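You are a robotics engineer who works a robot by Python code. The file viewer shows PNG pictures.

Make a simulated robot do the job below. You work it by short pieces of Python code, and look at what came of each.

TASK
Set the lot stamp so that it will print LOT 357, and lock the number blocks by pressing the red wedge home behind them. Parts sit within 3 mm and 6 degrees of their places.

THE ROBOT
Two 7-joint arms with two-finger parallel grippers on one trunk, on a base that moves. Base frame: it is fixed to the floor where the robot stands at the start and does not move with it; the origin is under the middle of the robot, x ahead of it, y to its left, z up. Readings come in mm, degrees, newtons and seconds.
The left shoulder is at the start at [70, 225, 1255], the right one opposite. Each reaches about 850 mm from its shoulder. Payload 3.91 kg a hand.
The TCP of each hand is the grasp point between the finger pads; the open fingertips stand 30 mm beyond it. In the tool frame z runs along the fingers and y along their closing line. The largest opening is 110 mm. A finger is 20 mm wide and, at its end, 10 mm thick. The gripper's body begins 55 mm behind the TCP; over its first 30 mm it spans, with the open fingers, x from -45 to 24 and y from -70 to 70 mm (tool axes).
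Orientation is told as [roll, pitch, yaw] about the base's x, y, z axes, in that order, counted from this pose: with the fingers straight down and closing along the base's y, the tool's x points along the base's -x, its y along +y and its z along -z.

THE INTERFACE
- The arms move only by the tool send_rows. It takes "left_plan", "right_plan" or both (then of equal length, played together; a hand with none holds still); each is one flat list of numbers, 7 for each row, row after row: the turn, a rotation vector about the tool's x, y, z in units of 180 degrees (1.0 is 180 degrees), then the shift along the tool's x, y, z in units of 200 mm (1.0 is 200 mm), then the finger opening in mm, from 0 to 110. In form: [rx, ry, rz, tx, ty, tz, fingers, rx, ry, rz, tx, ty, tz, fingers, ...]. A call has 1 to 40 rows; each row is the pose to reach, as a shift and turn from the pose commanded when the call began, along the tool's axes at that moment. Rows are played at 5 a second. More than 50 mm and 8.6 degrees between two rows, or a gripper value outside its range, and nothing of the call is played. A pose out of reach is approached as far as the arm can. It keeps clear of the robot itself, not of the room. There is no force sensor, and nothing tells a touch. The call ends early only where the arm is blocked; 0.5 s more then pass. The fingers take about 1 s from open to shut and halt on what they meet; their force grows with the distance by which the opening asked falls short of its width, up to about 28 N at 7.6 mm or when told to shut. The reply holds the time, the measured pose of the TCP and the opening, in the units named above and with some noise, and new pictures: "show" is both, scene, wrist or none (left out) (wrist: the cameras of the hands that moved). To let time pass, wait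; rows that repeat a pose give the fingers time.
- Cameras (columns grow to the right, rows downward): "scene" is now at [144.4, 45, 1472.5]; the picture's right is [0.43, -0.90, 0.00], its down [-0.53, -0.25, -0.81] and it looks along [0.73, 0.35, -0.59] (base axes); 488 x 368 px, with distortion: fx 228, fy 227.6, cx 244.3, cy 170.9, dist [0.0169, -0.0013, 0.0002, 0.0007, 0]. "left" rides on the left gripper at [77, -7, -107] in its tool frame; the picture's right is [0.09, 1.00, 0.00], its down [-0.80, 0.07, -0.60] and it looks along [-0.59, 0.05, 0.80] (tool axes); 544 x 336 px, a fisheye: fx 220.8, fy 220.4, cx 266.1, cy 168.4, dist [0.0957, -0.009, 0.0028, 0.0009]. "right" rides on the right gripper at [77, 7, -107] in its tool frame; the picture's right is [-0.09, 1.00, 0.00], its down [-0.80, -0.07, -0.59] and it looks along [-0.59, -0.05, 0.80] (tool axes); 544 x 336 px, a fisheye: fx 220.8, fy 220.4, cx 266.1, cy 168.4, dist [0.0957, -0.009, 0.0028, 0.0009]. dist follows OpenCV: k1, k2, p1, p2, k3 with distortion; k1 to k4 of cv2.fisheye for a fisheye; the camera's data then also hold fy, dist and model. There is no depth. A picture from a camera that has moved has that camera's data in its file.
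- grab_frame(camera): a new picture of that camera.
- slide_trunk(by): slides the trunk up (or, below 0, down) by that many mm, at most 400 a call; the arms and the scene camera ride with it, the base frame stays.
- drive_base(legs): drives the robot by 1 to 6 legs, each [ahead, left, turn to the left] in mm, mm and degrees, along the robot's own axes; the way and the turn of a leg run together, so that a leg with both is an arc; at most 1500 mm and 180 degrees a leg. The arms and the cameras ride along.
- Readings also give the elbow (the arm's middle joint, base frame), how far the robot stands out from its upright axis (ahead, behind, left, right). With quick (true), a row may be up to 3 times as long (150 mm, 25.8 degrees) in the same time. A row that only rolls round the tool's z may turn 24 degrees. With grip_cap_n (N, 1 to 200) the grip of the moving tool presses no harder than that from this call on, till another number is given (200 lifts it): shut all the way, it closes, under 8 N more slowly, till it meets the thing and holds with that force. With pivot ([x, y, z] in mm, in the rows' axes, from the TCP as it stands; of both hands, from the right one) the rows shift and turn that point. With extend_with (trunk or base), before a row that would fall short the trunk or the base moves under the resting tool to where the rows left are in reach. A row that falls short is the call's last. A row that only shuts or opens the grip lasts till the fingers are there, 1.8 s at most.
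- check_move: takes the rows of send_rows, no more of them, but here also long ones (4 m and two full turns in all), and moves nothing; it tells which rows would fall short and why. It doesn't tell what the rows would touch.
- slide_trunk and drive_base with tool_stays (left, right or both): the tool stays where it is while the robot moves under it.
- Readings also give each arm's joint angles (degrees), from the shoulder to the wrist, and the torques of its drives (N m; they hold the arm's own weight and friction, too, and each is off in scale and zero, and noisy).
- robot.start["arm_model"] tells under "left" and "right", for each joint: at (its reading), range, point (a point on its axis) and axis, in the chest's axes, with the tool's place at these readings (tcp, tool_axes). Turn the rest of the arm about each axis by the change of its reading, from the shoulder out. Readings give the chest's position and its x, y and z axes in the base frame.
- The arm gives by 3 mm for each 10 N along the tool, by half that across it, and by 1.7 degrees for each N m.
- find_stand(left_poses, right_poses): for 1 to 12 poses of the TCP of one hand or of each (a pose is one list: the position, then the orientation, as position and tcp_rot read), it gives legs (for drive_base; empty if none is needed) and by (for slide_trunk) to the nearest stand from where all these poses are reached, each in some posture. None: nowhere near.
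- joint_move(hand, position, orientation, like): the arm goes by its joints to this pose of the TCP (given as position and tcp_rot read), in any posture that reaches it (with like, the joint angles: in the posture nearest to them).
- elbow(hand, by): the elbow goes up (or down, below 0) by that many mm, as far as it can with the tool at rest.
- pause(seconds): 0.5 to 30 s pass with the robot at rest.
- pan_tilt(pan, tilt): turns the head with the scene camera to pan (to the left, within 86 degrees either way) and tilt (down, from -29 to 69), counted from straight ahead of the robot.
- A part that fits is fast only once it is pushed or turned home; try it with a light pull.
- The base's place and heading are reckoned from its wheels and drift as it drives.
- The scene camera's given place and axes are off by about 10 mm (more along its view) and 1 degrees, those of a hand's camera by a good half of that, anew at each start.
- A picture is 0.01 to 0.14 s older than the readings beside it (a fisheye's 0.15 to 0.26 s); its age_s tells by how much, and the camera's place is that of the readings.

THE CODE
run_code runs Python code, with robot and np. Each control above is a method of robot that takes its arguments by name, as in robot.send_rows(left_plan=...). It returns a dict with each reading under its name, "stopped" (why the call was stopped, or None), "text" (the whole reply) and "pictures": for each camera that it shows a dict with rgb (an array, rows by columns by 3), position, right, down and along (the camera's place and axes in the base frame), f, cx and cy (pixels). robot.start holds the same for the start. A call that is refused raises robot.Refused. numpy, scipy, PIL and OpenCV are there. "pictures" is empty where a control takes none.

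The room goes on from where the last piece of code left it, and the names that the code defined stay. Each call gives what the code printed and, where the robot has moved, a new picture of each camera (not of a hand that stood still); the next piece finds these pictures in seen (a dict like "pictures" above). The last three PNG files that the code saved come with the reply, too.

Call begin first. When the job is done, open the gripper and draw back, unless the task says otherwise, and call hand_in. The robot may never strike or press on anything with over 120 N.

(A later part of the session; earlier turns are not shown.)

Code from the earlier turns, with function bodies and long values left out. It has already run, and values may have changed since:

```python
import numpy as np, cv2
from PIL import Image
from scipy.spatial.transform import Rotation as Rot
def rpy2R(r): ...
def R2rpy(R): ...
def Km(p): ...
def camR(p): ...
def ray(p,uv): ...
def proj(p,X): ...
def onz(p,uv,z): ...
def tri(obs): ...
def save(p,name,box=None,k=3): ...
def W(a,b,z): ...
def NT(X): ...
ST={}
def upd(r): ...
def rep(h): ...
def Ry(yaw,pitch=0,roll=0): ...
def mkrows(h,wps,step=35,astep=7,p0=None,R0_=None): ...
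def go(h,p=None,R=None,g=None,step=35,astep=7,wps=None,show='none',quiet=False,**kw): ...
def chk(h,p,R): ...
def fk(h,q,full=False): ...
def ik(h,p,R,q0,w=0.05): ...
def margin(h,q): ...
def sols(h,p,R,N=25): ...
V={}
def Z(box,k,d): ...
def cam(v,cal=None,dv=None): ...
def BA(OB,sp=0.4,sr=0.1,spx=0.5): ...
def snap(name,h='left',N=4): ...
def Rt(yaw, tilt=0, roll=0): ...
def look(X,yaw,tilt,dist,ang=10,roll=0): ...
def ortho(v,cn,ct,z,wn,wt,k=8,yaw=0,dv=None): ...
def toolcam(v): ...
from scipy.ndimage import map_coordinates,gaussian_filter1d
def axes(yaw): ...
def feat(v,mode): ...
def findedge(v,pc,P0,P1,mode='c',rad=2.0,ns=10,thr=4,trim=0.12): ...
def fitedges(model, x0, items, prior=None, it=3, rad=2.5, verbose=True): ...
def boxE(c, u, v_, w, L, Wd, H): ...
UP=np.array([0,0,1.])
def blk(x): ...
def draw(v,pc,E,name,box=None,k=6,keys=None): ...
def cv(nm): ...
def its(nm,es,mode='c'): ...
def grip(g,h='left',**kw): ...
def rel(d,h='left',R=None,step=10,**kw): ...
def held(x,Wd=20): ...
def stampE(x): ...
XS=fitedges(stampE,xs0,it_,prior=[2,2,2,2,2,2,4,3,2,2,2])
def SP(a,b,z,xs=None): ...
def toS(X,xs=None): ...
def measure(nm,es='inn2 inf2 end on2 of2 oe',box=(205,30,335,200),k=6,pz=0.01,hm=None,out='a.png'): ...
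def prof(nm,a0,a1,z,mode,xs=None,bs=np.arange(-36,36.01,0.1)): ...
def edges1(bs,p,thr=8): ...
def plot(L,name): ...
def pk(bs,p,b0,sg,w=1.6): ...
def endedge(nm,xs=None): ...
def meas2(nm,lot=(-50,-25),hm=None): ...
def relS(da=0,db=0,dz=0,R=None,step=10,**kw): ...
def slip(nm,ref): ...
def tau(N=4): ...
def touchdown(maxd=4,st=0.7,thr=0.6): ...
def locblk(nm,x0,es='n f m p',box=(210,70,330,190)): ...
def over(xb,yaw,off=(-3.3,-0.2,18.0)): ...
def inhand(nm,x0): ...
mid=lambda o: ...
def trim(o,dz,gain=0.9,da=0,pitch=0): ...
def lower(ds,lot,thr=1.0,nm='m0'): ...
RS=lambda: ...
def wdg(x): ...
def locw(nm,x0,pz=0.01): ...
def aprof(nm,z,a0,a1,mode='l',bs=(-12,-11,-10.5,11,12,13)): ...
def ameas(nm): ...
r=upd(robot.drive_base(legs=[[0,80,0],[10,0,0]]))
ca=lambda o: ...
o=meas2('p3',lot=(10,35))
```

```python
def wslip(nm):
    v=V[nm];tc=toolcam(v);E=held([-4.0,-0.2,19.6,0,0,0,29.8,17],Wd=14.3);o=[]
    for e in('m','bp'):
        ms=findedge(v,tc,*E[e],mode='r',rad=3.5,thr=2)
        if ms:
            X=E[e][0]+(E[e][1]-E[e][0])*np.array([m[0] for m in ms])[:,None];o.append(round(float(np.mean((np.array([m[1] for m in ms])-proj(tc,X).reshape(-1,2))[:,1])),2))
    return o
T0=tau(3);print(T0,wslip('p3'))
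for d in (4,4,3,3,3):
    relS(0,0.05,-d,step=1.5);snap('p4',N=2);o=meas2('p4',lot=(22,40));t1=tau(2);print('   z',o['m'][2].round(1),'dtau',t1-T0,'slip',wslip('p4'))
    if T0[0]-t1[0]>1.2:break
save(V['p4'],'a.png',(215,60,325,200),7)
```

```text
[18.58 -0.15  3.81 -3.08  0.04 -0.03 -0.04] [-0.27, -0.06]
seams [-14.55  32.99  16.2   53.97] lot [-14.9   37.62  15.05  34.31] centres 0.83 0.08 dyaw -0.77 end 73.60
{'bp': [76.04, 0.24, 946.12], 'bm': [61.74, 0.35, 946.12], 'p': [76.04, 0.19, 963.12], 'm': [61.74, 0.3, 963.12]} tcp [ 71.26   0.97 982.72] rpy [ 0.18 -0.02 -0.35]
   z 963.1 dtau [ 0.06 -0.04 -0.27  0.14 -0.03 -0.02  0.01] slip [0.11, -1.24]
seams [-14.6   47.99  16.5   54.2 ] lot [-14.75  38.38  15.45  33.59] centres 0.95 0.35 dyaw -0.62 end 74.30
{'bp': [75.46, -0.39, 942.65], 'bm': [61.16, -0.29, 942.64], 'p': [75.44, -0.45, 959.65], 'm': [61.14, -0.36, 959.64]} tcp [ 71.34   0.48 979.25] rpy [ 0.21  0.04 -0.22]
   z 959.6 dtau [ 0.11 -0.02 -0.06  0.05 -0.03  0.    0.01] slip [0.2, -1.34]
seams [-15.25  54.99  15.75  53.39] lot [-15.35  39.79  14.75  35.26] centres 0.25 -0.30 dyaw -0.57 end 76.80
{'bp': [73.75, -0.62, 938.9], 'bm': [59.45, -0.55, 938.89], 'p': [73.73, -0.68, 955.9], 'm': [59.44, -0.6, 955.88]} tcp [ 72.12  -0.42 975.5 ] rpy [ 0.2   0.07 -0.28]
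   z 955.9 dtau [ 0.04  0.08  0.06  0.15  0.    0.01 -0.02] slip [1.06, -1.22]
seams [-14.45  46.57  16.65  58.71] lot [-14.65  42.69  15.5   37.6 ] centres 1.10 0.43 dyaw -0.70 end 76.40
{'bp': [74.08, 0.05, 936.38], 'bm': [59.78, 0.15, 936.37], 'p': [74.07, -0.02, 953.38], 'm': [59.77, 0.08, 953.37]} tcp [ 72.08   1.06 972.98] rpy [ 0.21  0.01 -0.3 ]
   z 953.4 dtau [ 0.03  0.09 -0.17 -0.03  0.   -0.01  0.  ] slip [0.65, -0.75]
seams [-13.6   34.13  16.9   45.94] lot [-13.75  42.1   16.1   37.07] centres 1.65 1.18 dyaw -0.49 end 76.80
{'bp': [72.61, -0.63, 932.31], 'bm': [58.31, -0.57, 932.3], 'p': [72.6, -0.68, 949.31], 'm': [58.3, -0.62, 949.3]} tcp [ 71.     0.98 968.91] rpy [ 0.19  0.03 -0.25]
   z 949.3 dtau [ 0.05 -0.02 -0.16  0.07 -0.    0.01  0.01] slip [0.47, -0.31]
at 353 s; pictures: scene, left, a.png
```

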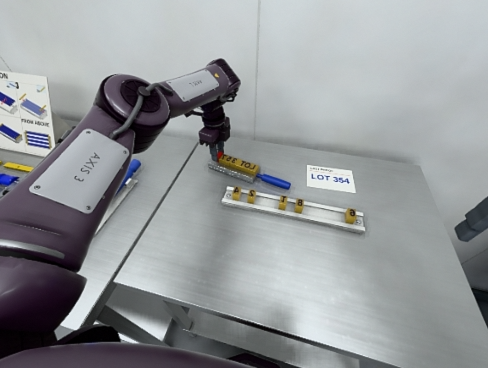

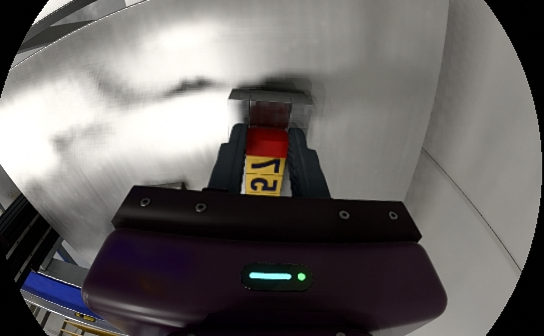

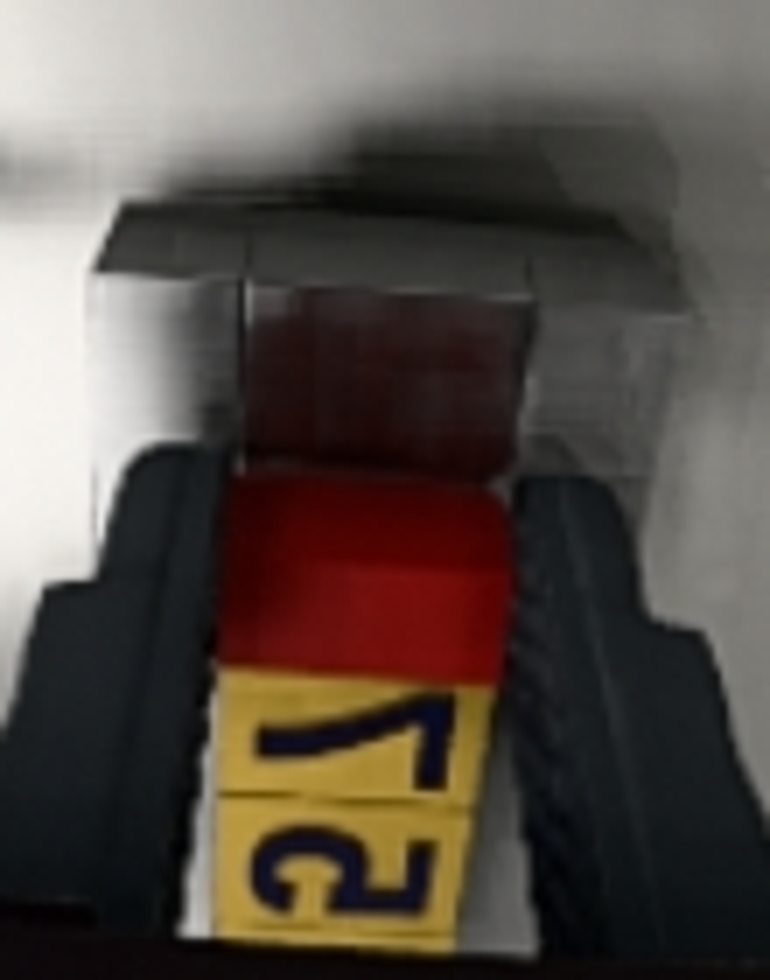

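```python
def jac_force(h,dt):
    q=np.array(ST[h]['q'],float);p0,R0_=fk(h,q);J=[]
    for i in range(7):
        qq=q.copy();qq[i]+=0.1;J.append((fk(h,qq)[0]-p0)/np.radians(0.1)/1000)
    J=np.array(J);F=np.linalg.lstsq(J,-np.array(dt),rcond=None)[0]
    u,v_=axes(XS[3]);return np.array([F@v_,F@u,F[2]])
zc=0
for i in range(8):
    relS(0,0.05,-1.5,step=1.5);zc+=1.5;snap('p5',N=2);t1=tau(2);F=jac_force('left',t1-T0)
    print(zc,'tcp',toS(V['p5']['tp']),'top %.1f'%(V['p5']['tp'][2]-19.6),'F',F,'dtau',t1-T0)
    if abs(F[2])>5:break
save(V['p5'],'a.png',(215,60,325,200),7)
```

```text
1.5 tcp [ 72.09   0.36 968.49] top 948.9 F [-0.05  0.17  0.04] dtau [-0.04 -0.03 -0.2   0.04 -0.03 -0.    0.  ]
3.0 tcp [ 71.52   0.78 965.76] top 946.2 F [-0.2   0.28 -0.32] dtau [ 0.18  0.07 -0.29  0.01 -0.01 -0.01  0.01]
4.5 tcp [ 71.01  -0.31 964.78] top 945.2 F [-0.17  0.32 -0.31] dtau [ 0.13  0.19 -0.08  0.04 -0.01 -0.01  0.01]
6.0 tcp [ 71.77   1.58 963.75] top 944.1 F [-0.1   0.44 -0.17] dtau [ 0.02  0.15 -0.13  0.11 -0.03  0.01  0.03]
7.5 tcp [ 70.73   0.65 961.91] top 942.3 F [-0.13  0.4  -0.1 ] dtau [-0.02  0.15 -0.16  0.1  -0.03  0.02  0.  ]
9.0 tcp [ 71.15   0.26 959.98] top 940.4 F [-0.18  0.42 -0.14] dtau [ 0.01  0.18 -0.17  0.09 -0.03  0.01  0.  ]
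10.5 tcp [ 71.1    0.3  959.86] top 940.3 F [0.11 0.25 1.43] dtau [-0.91 -0.1  -0.28  0.33 -0.04  0.1  -0.  ]
12.0 tcp [ 70.98   0.5  960.12] top 940.5 F [ 0.4  -2.    5.94] dtau [-2.96 -0.72 -0.38  0.89  0.45  0.13  0.  ]
at 375 s; pictures: scene, left, a.png
```

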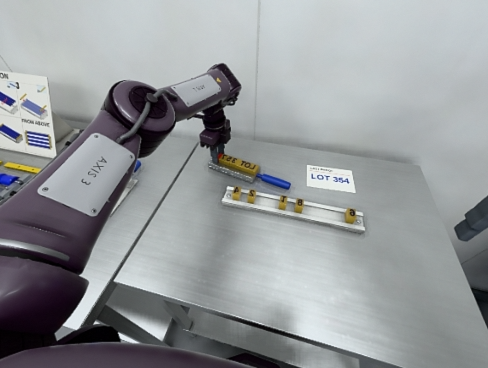

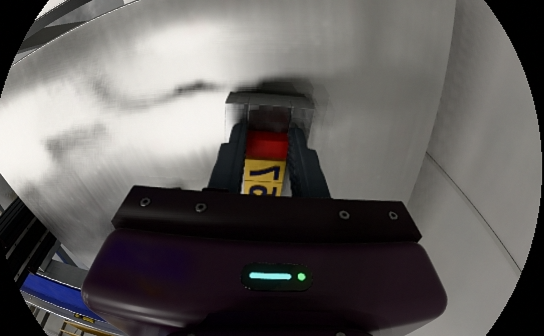

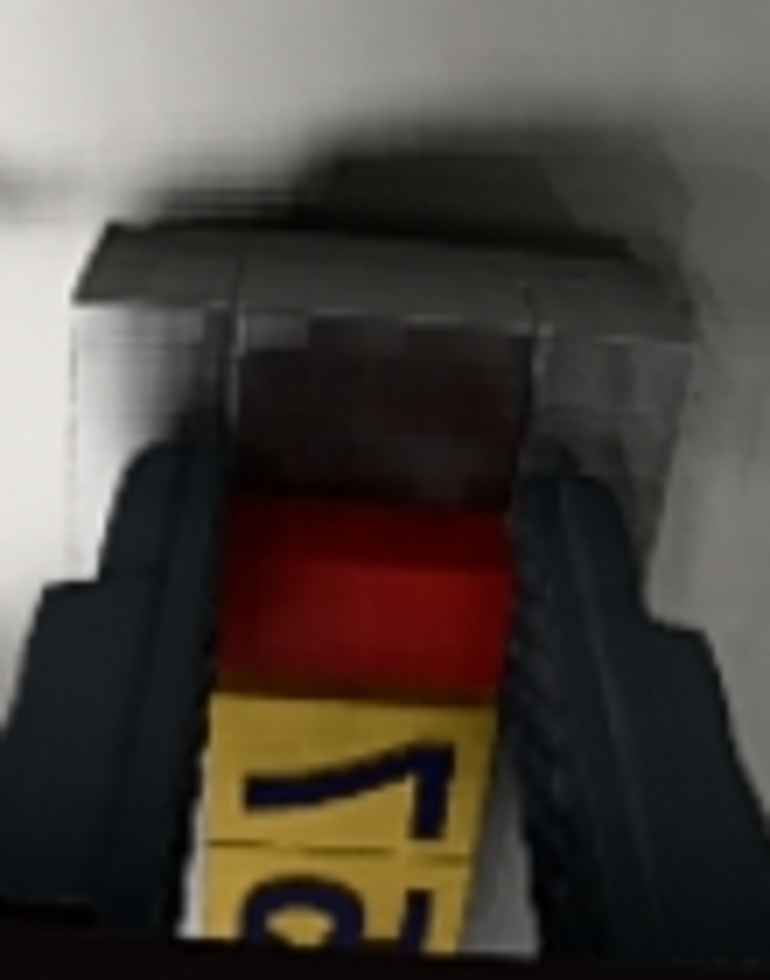

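```python
def crop(nm,box=(225,100,315,190),k=8): return cv2.resize(V[nm]['rgb'][box[1]:box[3],box[0]:box[2]],None,fx=k,fy=k,interpolation=cv2.INTER_CUBIC)
for i in range(4):
    relS(0,0.1,-1.2,step=1.5);zc+=1.2;snap('p6',N=3);t1=tau(2);F=jac_force('left',t1-T0)
    print(round(zc,1),'tcp',toS(V['p6']['tp']),'top %.1f'%(V['p6']['tp'][2]-19.6),'F',F,'gap',ST['left']['gap'],R2rpy(ST['left']['R']))
    if abs(F[2])>20:break
Image.fromarray(np.hstack([crop('p5'),crop('p6')])).save('a.png')
```

```text
13.2 tcp [ 70.98   0.52 960.12] top 940.5 F [ 0.34 -2.52  7.14] gap 28.9 [  0.18   0.07 -77.95]
14.4 tcp [ 70.91   0.41 960.1 ] top 940.5 F [0.67 0.1  8.13] gap 28.9 [  0.3    0.09 -77.95]
15.6 tcp [ 70.92   0.37 960.1 ] top 940.5 F [0.73 0.09 9.7 ] gap 28.9 [  0.3    0.09 -77.95]
16.8 tcp [ 71.39   1.34 959.97] top 940.4 F [ 0.92 -0.07 12.66] gap 28.9 [  0.37   0.06 -77.83]
at 386 s; pictures: scene, a.png
```

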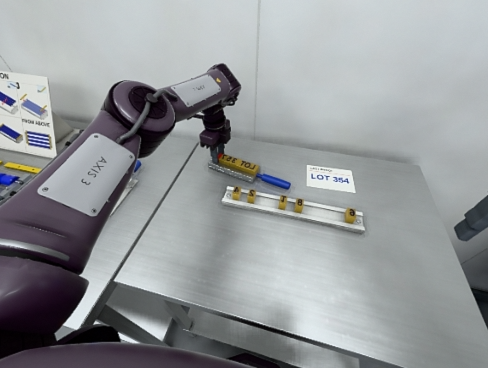

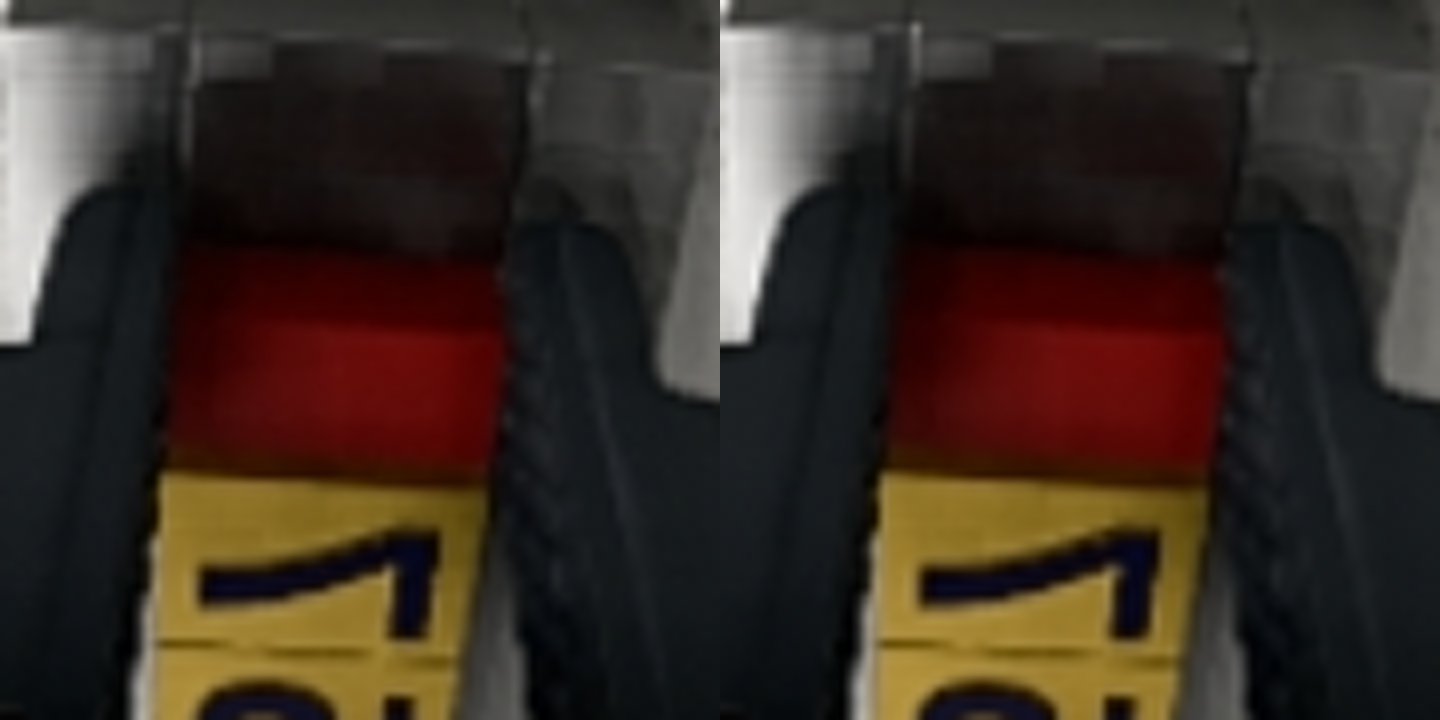

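```python
relS(0,-0.3,6.0,step=1.5);snap('p7',N=2);print(toS(V['p7']['tp']),jac_force('left',tau(2)-T0))
grip(42);snap('p8',N=2);print(toS(V['p8']['tp']),jac_force('left',tau(2)-T0))
relS(0,0,24,step=6);snap('p9',N=3);print(toS(V['p9']['tp']))
grip(0,grip_cap_n=30);snap('q0',N=3);ameas('q0')
Image.fromarray(np.hstack([crop('p8',(215,70,325,200),6),crop('p9',(215,70,325,200),6)])).save('a.png')
save(V['q0'],'b.png',(215,70,325,200),7)
```

```text
[ 71.36   1.44 959.97] [0.16 0.15 3.07]
gap 42.2 None
[ 70.63   0.64 958.52] [-0.05  0.17 -0.03]
[ 71.02   1.5  982.68]
gap 0.0 None
outer end [(95.6, -28), (100.8, -7)]
seams [(0.2, -0.9), (18.6, -0.3), (38.1, -0.7)]
at 398 s; pictures: scene, left, a.png, b.png
```

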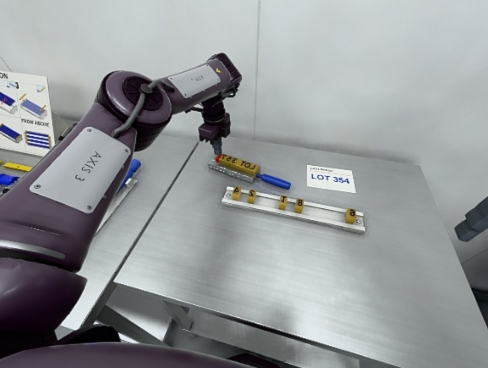

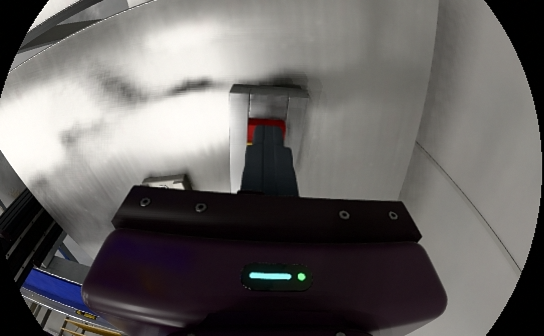

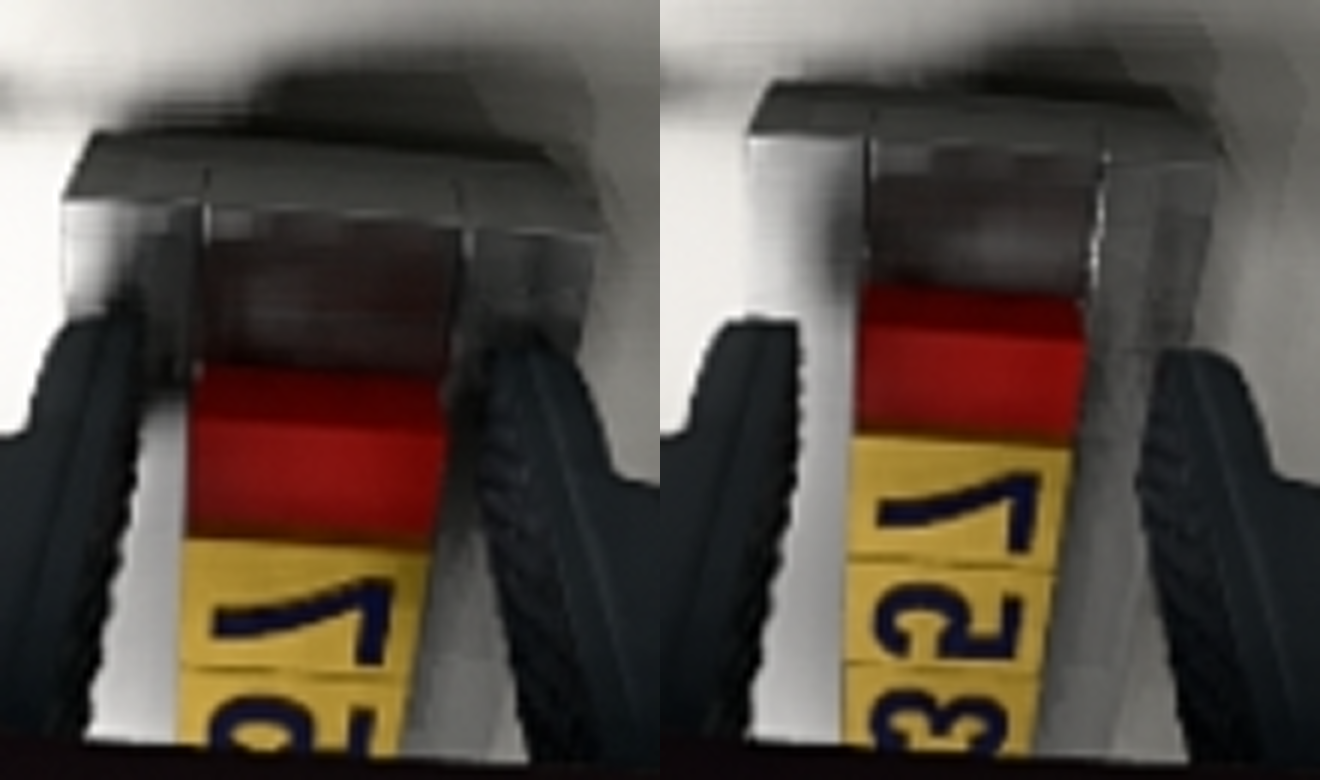

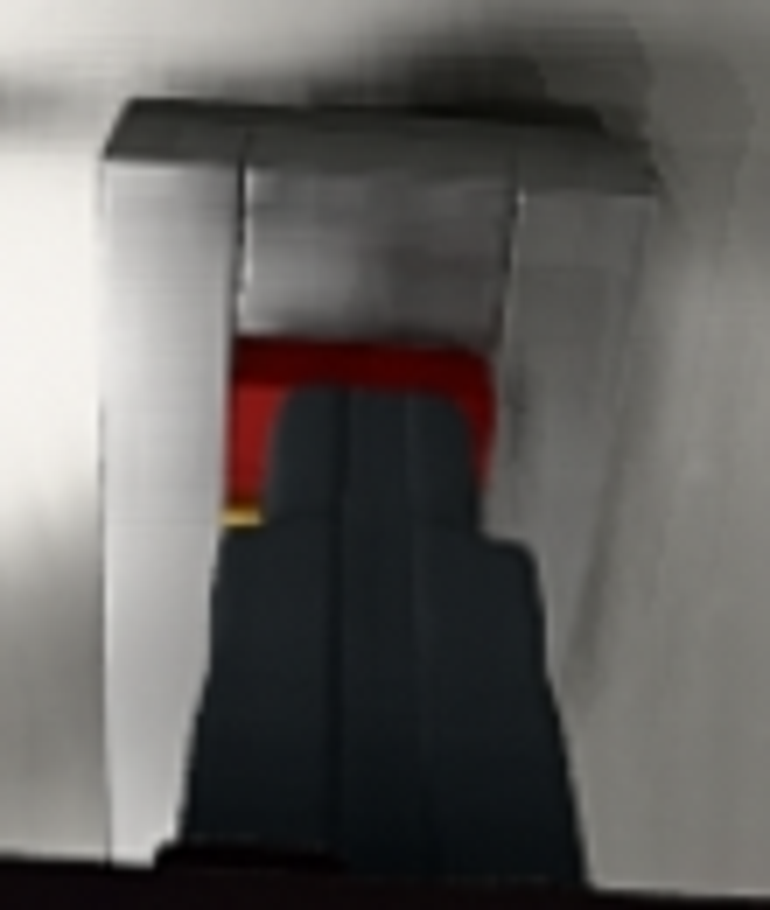

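```python
relS(0.8,-0.3,-8,step=2);snap('q1',N=3);T1=tau(3);print(toS(V['q1']['tp']),T1)
zc=0
for d in [2,2,2,2,2,2,2,2,2,2]:
    r=relS(0,0,-d,step=1.5);zc+=d;snap('q2',N=2);t1=tau(2);F=jac_force('left',t1-T1)
    print(zc,'tcp',toS(V['q2']['tp']),'F',F,R2rpy(ST['left']['R']),r['stopped'])
    if F[2]>38 or r['stopped']:break
Image.fromarray(np.hstack([crop('q1',(215,70,325,200),6),crop('q2',(215,70,325,200),6)])).save('a.png')
```

```text
[ 72.13   1.52 974.54] [18.63 -0.22  3.35 -3.07  0.04 -0.02 -0.04]
2 tcp [ 71.92  -0.23 972.2 ] F [-0.03  0.08  0.13] [  0.02   0.09 -77.85] None
4 tcp [ 72.24   1.11 970.77] F [-0.08  0.19 -0.17] [ -0.     0.02 -77.91] None
6 tcp [ 72.29   1.12 970.68] F [ 0.98 -0.3   2.78] [  0.07   0.02 -77.85] None
8 tcp [ 72.13   0.44 970.09] F [ 0.88 -0.6   6.06] [  0.1    0.08 -77.87] None
10 tcp [ 72.27   0.45 970.08] F [ 1.27 -1.4   8.96] [  0.18   0.1  -77.87] None
12 tcp [ 72.34   0.9  970.26] F [ 0.93 -1.9  11.8 ] [  0.25   0.08 -77.87] None
14 tcp [ 72.04   0.82 969.96] F [-0.81 -1.5  14.68] [  0.35   0.08 -77.95] None
16 tcp [ 72.02   0.83 969.95] F [-1.05 -1.94 17.92] [  0.38   0.09 -77.94] None
18 tcp [ 72.54   0.86 970.8 ] F [-1.08 -2.03 20.98] [  0.46   0.06 -77.81] None
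20 tcp [ 72.55   0.87 970.76] F [-1.34 -2.2  24.23] [  0.49   0.05 -77.8 ] None
at 428 s; pictures: scene, left, a.png
```

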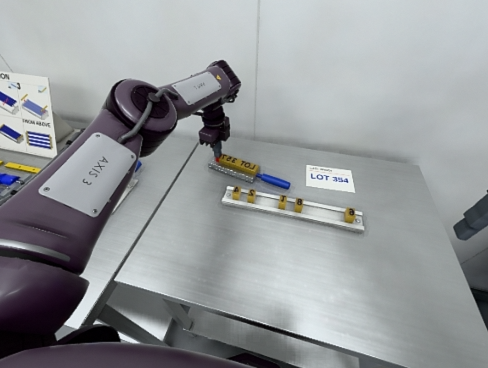

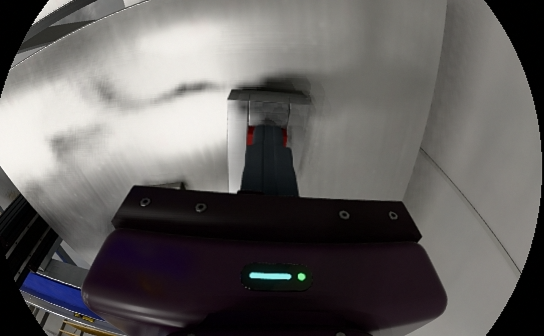

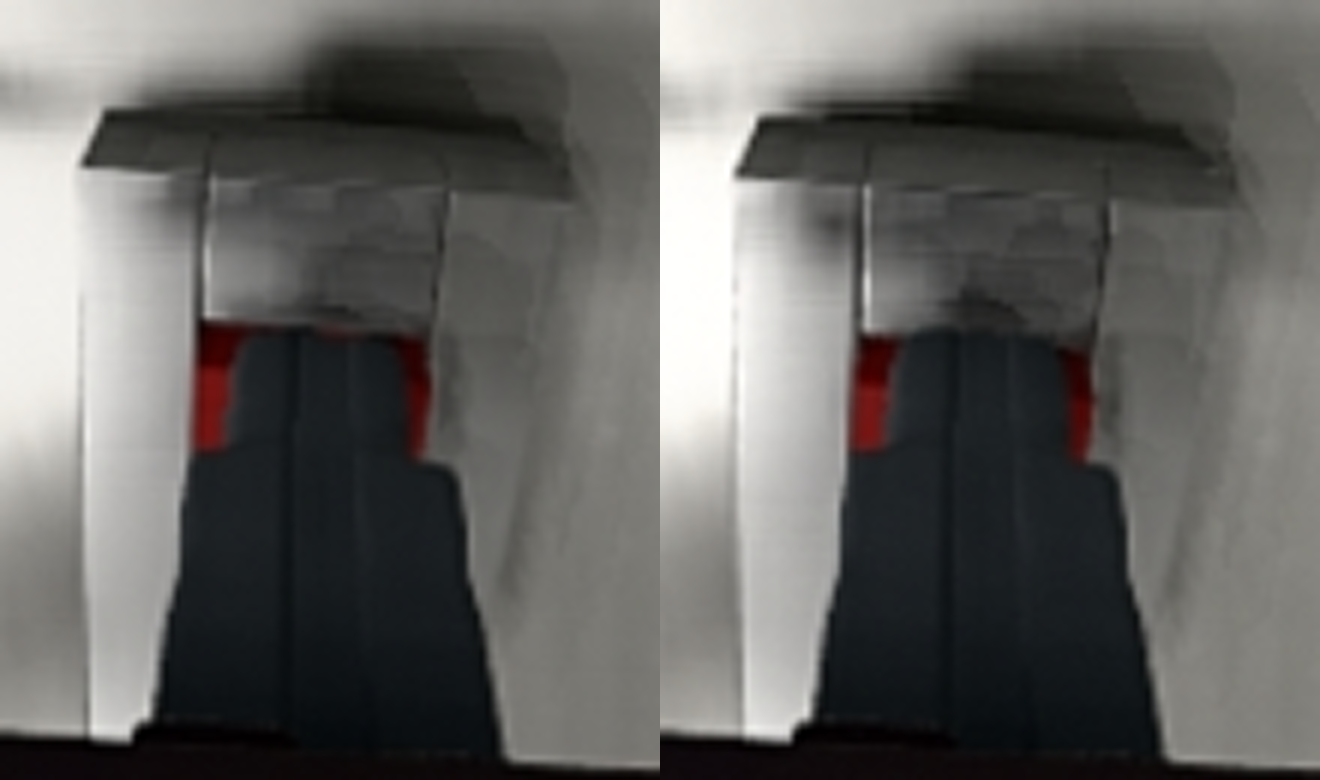

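```python
def zprof(nm,a0,a1,b,z0=895,z1=950,mode='l'):
    v=V[nm];pc=cv(nm);F=feat(v,mode)[...,0];zs=np.arange(z0,z1,0.1);out=0;As=np.linspace(a0,a1,25)
    for a in As:
        u=proj(pc,np.array([SP(a,b,z) for z in zs]));out=out+map_coordinates(F,[u[:,1],u[:,0]],order=3)/len(As)
    return zs,out
L=[]
for nm in('s1','w1'):
    zs,p=zprof(nm,20,90,-31.3);print(nm,'outer',edges1(zs,p,5));L.append((zs-920,p))
for nm in('s1','v2','v1'):
    zs,p=zprof(nm,15,45,15.3);print(nm,'inner far',edges1(zs,p,2));L.append((zs-920,p))
plot(L,'a.png')
# wedge side profile seen end-on in w1
v=V['w1'];pc=cv('w1');u,v_=axes(59.5);c=W(770.5,248.25,0)
for off in(-14.9,-12):
  for uv in [(456,407),(585,416),(466,285),(592,292),(503,207),(562,209)]:
    d=ray(pc,(200+uv[0]/8-.5,80+uv[1]/8-.5));X=pc['position']+d*((c+u*off-pc['position'])@u)/(d@u);print(off,uv,round((X-c)@v_,1),round(X[2],1))
```

```text
s1 outer [(898.4, -9), (901.3, -22), (903.3, 26), (911.3, 42), (913.1, -36), (915.0, 5), (927.4, 43), (929.1, -14), (940.5, -40), (942.4, 5), (946.9, 7)]
w1 outer [(900.9, -32), (902.8, 28), (910.9, 40), (912.4, -32), (913.9, 6), (927.2, 39), (928.6, -14), (935.0, -37), (939.3, 5), (944.7, 27)]
s1 inner far [(903.2, 5), (905.9, -41), (908.6, 7), (911.8, -6), (914.4, 10), (923.4, 2), (924.6, 2), (926.2, -7), (928.0, 74), (929.7, -37)]
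v2 inner far [(908.6, -4), (913.3, -2), (917.3, 2), (929.0, 23), (932.4, -4)]
v1 inner far [(900.4, -2), (907.6, -6), (916.9, 2), (928.5, 24), (932.3, -4)]
-14.9 (456, 407) -7.2 927.7
-14.9 (585, 416) 6.7 927.6
-14.9 (466, 285) -7.1 912.3
-14.9 (592, 292) 6.9 912.0
-14.9 (503, 207) -3.6 901.6
-14.9 (562, 209) 3.1 901.2
-12 (456, 407) -7.2 926.2
-12 (585, 416) 6.9 926.1
-12 (466, 285) -7.1 910.6
-12 (592, 292) 7.1 910.2
-12 (503, 207) -3.5 899.6
-12 (562, 209) 3.3 899.3
at 428 s; pictures: a.png
```

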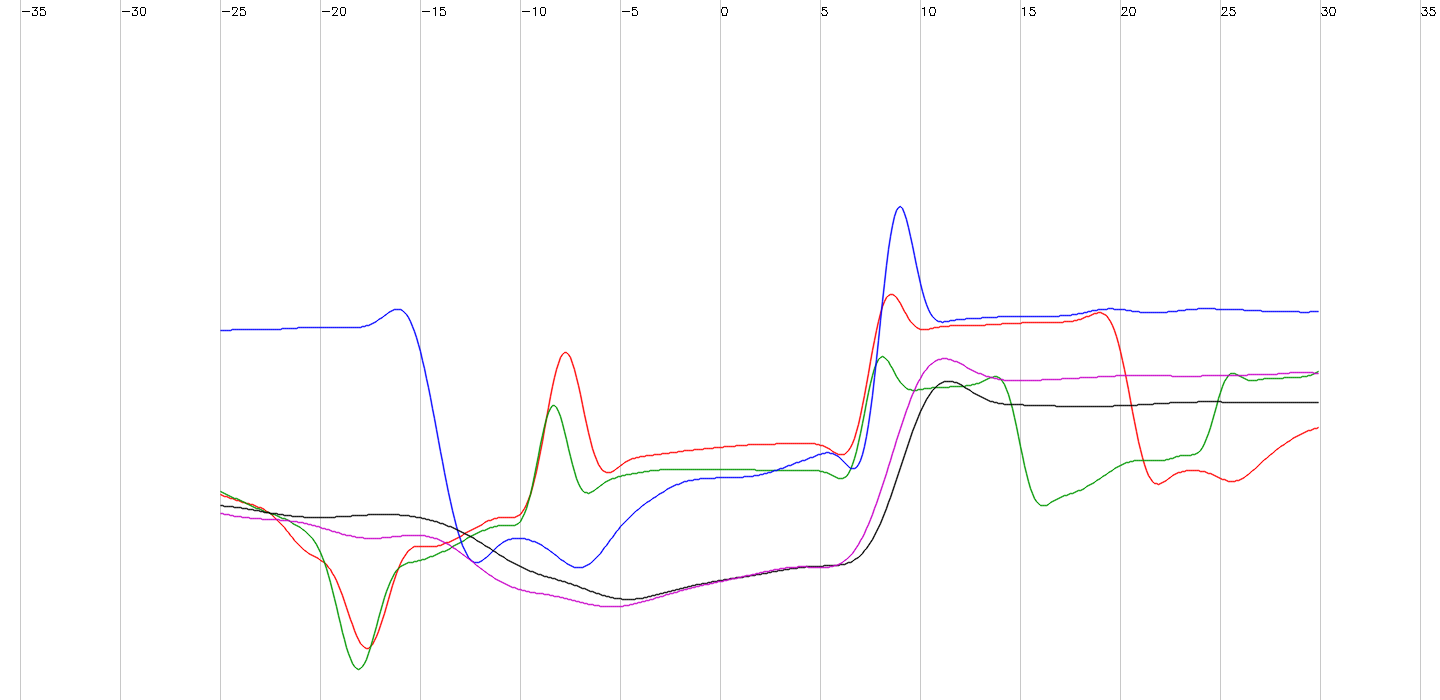

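```python
V['q2a']=V['q2']
for d in [2,2,2,2,2,2]:
    r=relS(0,0.1,-d,step=1.5);zc+=d;snap('q2',N=3);t1=tau(2);F=jac_force('left',t1-T1)
    print(zc,'tcp',toS(V['q2']['tp']),'F',F,R2rpy(ST['left']['R']),r['stopped'],t1)
    if F[2]>42 or r['stopped']:break
Image.fromarray(np.hstack([crop('q2a',(215,70,325,200),6),crop('q2',(215,70,325,200),6)])).save('a.png')
```

```text
22 tcp [ 72.62   0.99 970.17] F [-1.75 -2.46 27.31] [  0.6    0.04 -77.79] None [ 3.   -0.2   0.63  1.19  0.23 -0.08 -0.03]
24 tcp [ 72.56   1.01 970.23] F [-2.09 -2.75 30.28] [  0.67  -0.04 -77.72] None [ 1.32 -0.13  0.29  1.78  0.29 -0.12 -0.02]
26 tcp [ 72.38   1.08 970.41] F [-2.31 -3.06 33.29] [  0.69  -0.02 -77.72] None [-0.41 -0.16 -0.01  2.25  0.29 -0.16 -0.04]
28 tcp [ 72.34   0.77 970.34] F [-0.87 -4.95 36.93] [  0.82   0.14 -77.69] None [-2.29 -1.31  0.67  2.9   0.58  0.15 -0.01]
30 tcp [ 72.2    1.11 970.67] F [-2.68 -3.72 39.37] [  0.94   0.02 -77.68] None [-3.97 -0.22 -0.44  3.24  0.28 -0.16 -0.03]
32 tcp [ 70.95   1.17 970.53] F [-1.26 -5.32 41.98] [  0.92   0.12 -77.58] None [-5.24 -1.32  0.2   3.8   0.59  0.12 -0.02]
at 446 s; pictures: scene, a.png
```

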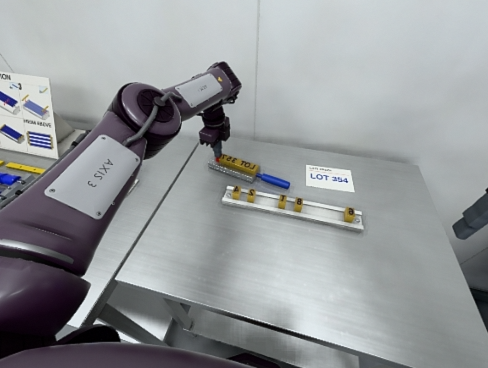

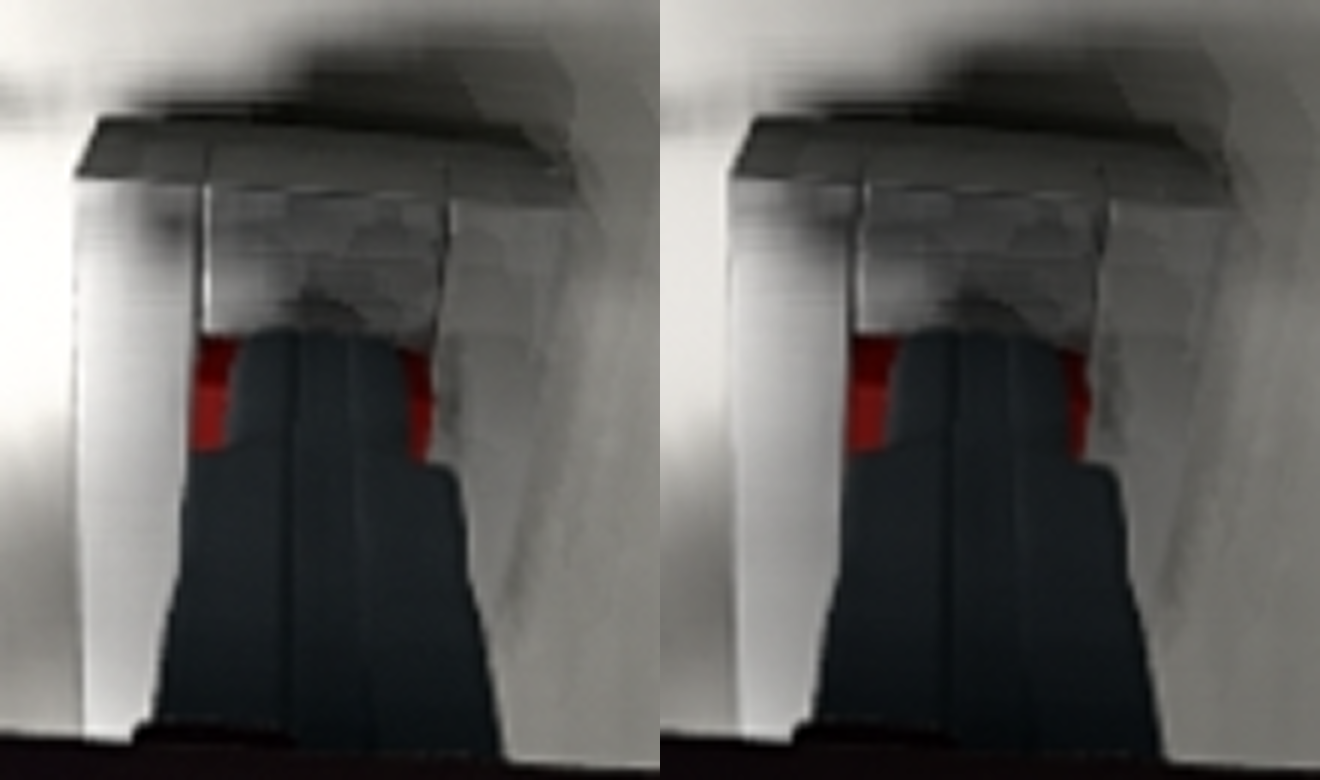

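```python
relS(0,-0.6,28,step=3);relS(0,0,14,step=4);snap('r0',N=2);print(toS(V['r0']['tp']),jac_force('left',tau(2)-T1))
grip(43);snap('r1',N=3)
# card on the table
def card(x): return boxE(W(x[0],x[1],x[2]),*axes(x[3]),UP,x[4],x[5],1)
cs=NT(onz(cv('f0'),[(383,60),(458,78),(411,181),(349,179)],901));print(cs)
c=cs.mean(0)
d1=(cs[1]-cs[0]+cs[2]-cs[3])/2;d2=(cs[0]-cs[3]+cs[1]-cs[2])/2
x0=[c[0],c[1],901,np.degrees(np.arctan2(d1[1],d1[0])),np.linalg.norm(d1),np.linalg.norm(d2)];print(x0)
it_=sum([its(k,'n f m p','l') for k in('f0','g0','g1','g2','g4','k0','k1')],[])+its('v1','n p f','l')+its('b1','n','l')
xc=fitedges(card,x0,it_,prior=[5,5,5,5,5,5],it=4,verbose=False);print(xc)
Image.fromarray(np.hstack([crop('p9',(215,70,325,200),6),crop('r1',(215,70,325,200),6)])).save('a.png')
```

```text
[ 71.66   0.03 984.98] [ 0.22 -0.03  0.28]
gap 43.0 None
[[ 906.81 -135.85  901.  ]
 [1008.16 -128.88  901.  ]
 [1018.09 -279.39  901.  ]
 [ 919.54 -285.94  901.  ]]
[np.float64(963.152477381969), np.float64(-207.51679783607787), 901, np.float64(3.8708527627404044), np.float64(100.18014897635511), np.float64(150.7303105127314)]
[ 961.6  -206.64  901.67    3.91   99.79  149.82]
at 454 s; pictures: scene, right, left, a.png
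```

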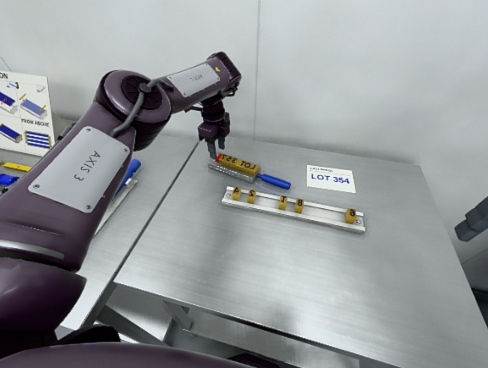

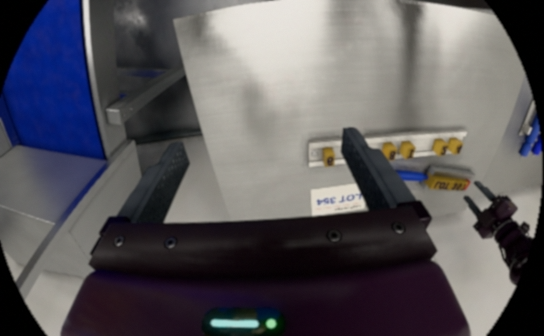

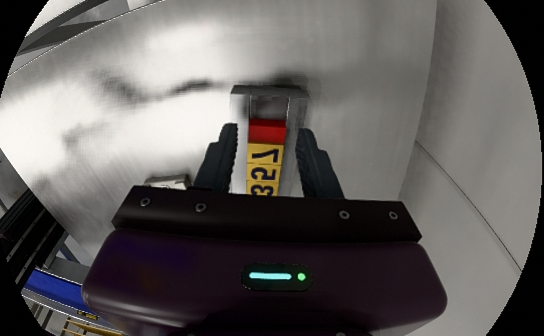

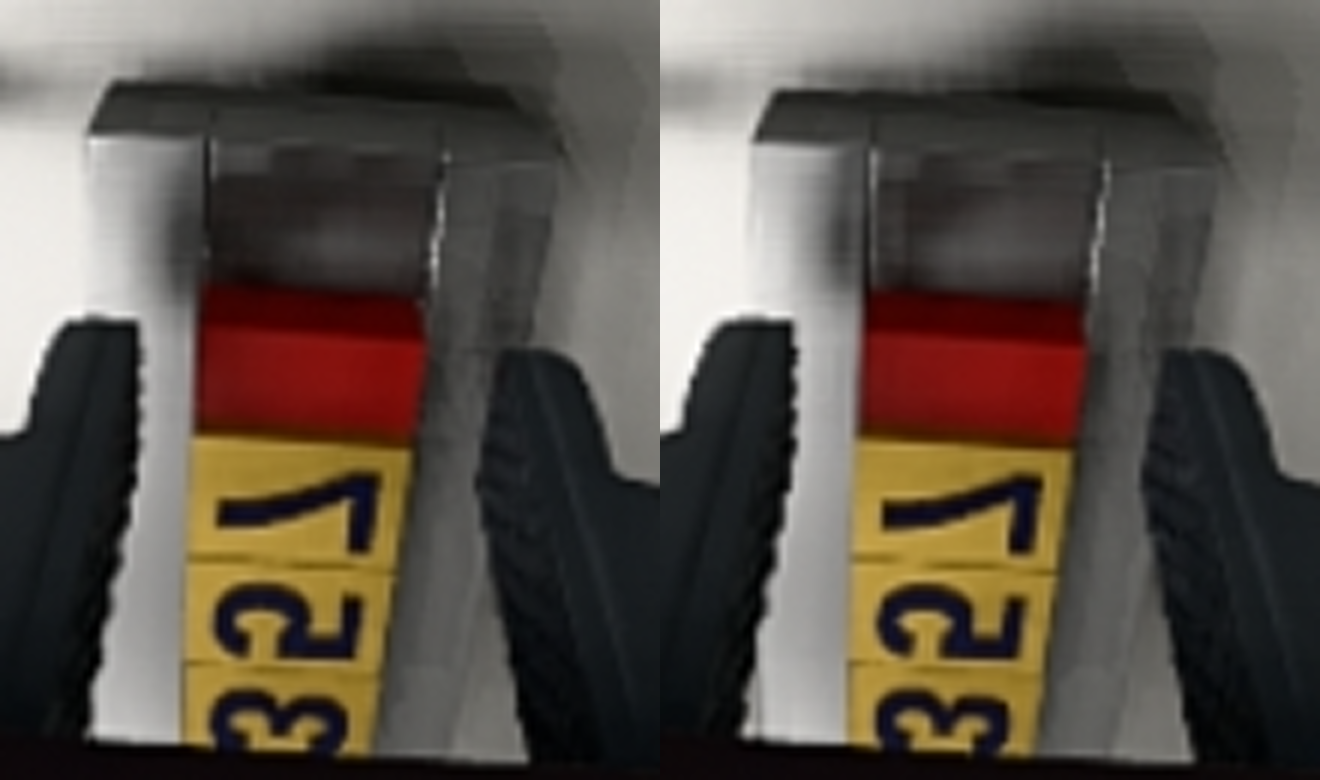

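```python
o=meas2('r1',lot=(22,40));ameas('r1')
tp=toS(V['r1']['tp'])
relS(71.0-tp[0],-mid(o)*0.6,962-tp[2],R=RS(),step=4);snap('r2',N=3);o=meas2('r2',lot=(42,56));T2=tau(3);print(T2)
save(V['r2'],'a.png',(215,70,325,200),7)
```

```text
seams [-14.5   58.97  16.4   88.25] lot [-14.45  37.19  15.35  35.75] centres 0.95 0.45 dyaw -0.52 end 75.50
{'bp': [75.06, -0.09, 947.77], 'bm': [60.77, -0.11, 947.73], 'p': [75.02, -0.1, 964.77], 'm': [60.72, -0.12, 964.73]} tcp [ 72.07   0.91 984.36] rpy [ 0.03  0.16 -0.62]
outer end [(91.3, 6), (95.5, -13), (100.5, -7)]
seams [(0.8, -19.3), (19.4, -11.7), (39.1, -22.2)]
seams [-15.     7.12  15.55  37.75] lot [-15.3   44.32  14.6   37.71] centres 0.28 -0.35 dyaw -0.95 end 75.10
{'bp': [73.48, 0.73, 925.99], 'bm': [59.18, 0.95, 925.98], 'p': [73.47, 0.75, 942.99], 'm': [59.17, 0.98, 942.98]} tcp [ 70.17   1.03 962.59] rpy [-0.08  0.04 -0.06]
[18.64 -0.07  3.16 -3.09  0.03 -0.02 -0.04]
at 459 s; pictures: scene, left, a.png
```

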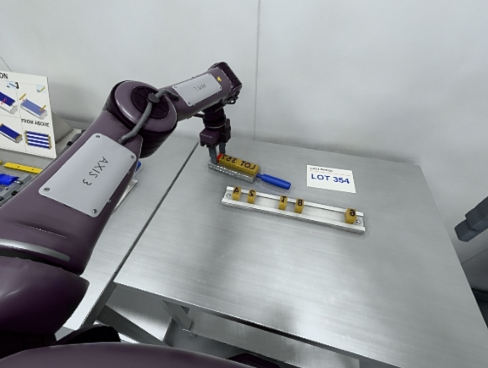

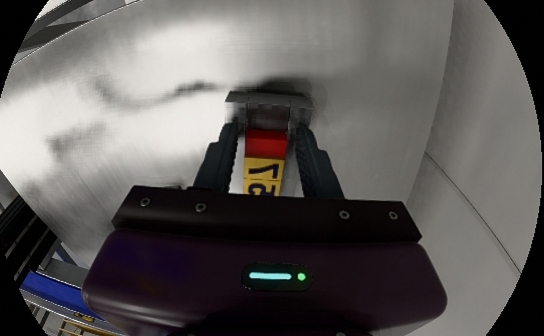

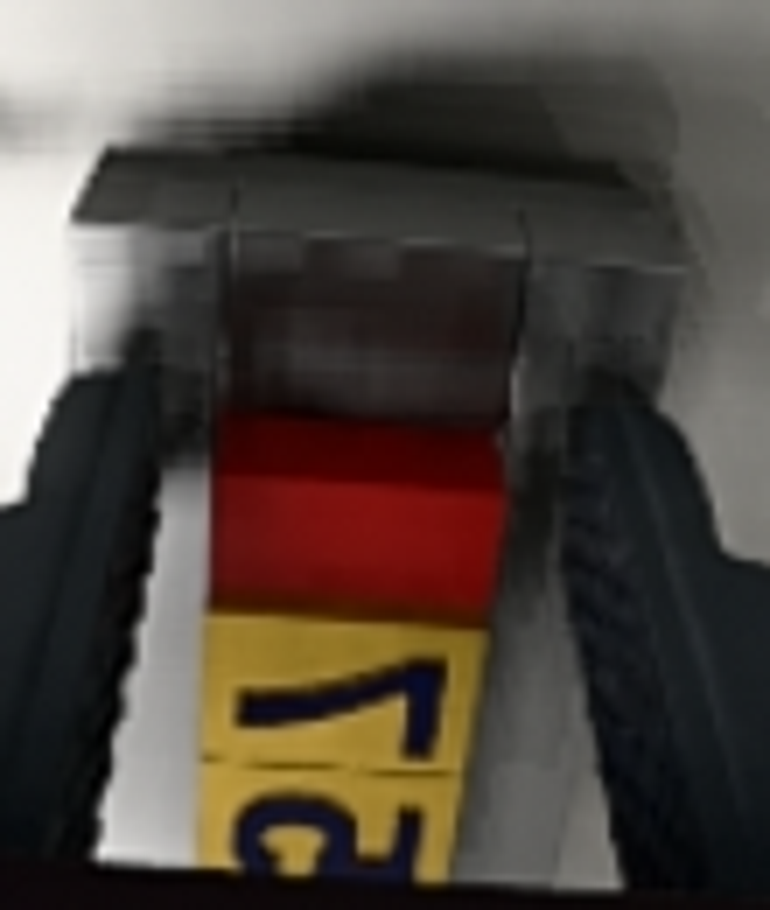

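```python
Rn=Rot.from_euler('z',-0.4,degrees=True).as_matrix()@ST['left']['R']
relS(1.2,-0.7,-0.7,R=Rn);snap('r2',N=3);o=meas2('r2',lot=(42,56));T2=tau(3)
grip(0,grip_cap_n=12);snap('r3',N=3);print(toS(V['r3']['tp']),jac_force('left',tau(3)-T2))
for i in range(3):
    relS(0,0,1.0);snap('r4',N=3);F=jac_force('left',tau(3)-T2);print(i+1,toS(V['r4']['tp']),F)
    if F[2]<-3.5:break
Image.fromarray(np.hstack([crop('r3'),crop('r4')])).save('a.png')
```

```text
seams [-13.7    5.04  16.7   46.26] lot [-14.1   39.71  15.75  36.58] centres 1.50 0.83 dyaw -1.03 end 75.50
{'bp': [74.84, 0.55, 924.85], 'bm': [60.54, 0.66, 924.94], 'p': [74.96, 0.52, 941.85], 'm': [60.66, 0.62, 941.94]} tcp [ 72.19   1.94 961.47] rpy [ 0.11 -0.38 -0.61]
gap 29.4 None
[ 72.08   0.87 961.15] [ 0.61 -0.79  1.93]
1 [ 72.05   0.95 961.16] [ 0.23 -1.6  -0.61]
2 [ 72.45   0.38 962.99] [ 0.33 -0.12 -0.18]
3 [ 72.57   0.99 965.3 ] [ 0.28  0.14 -0.02]
at 477 s; pictures: scene, left, a.png
```

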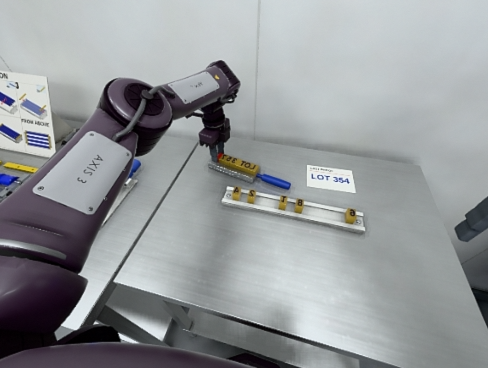

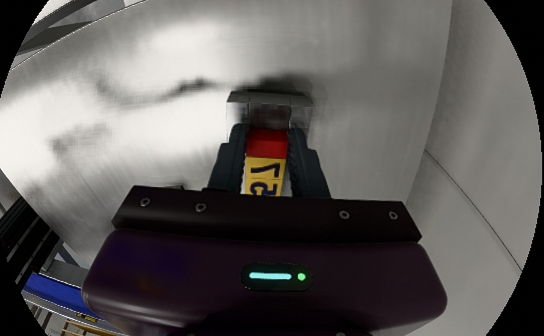

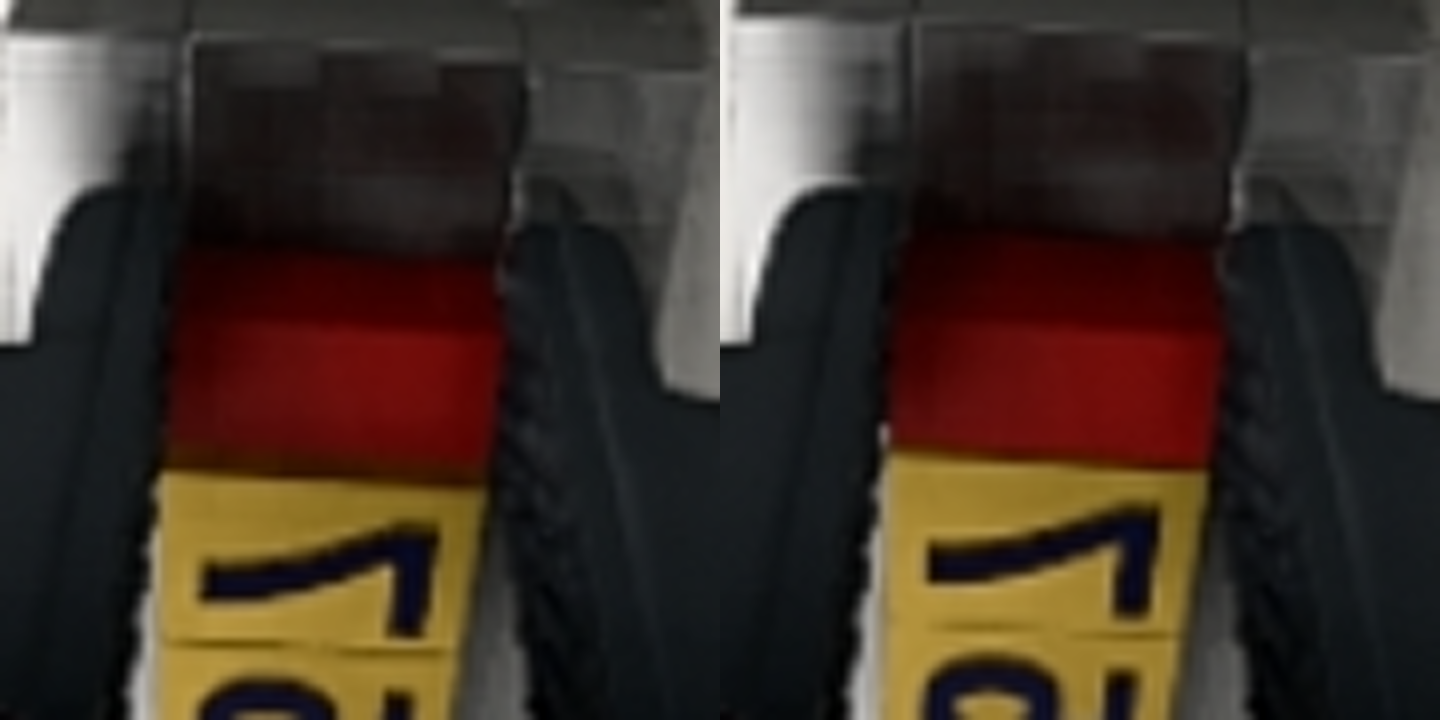

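```python
def enh(nm,X,half=(40,30),k=6,g=0.55):
    u=proj(cv(nm),X);x0,y0=int(u[0]-half[0]),max(0,int(u[1]-half[1]))
    im=V[nm]['rgb'][y0:y0+2*half[1],x0:x0+2*half[0]].astype(np.float32)
    im=cv2.resize(im,None,fx=k,fy=k,interpolation=cv2.INTER_CUBIC);im=np.clip(im/170,0,1)**g*255
    im=im.astype(np.uint8).copy();cv2.putText(im,nm,(5,20),0,.7,(255,0,0),2);return im
X=SP(62,0,920)
ks=['v2','v5','v6','s1','i0','j1','j2','j3','j4']
ims=[enh(k,X) for k in ks]
Image.fromarray(np.vstack([np.hstack(ims[i:i+3]) for i in(0,3,6)])).save('a.png')
```

```text
at 477 s; pictures: a.png
```

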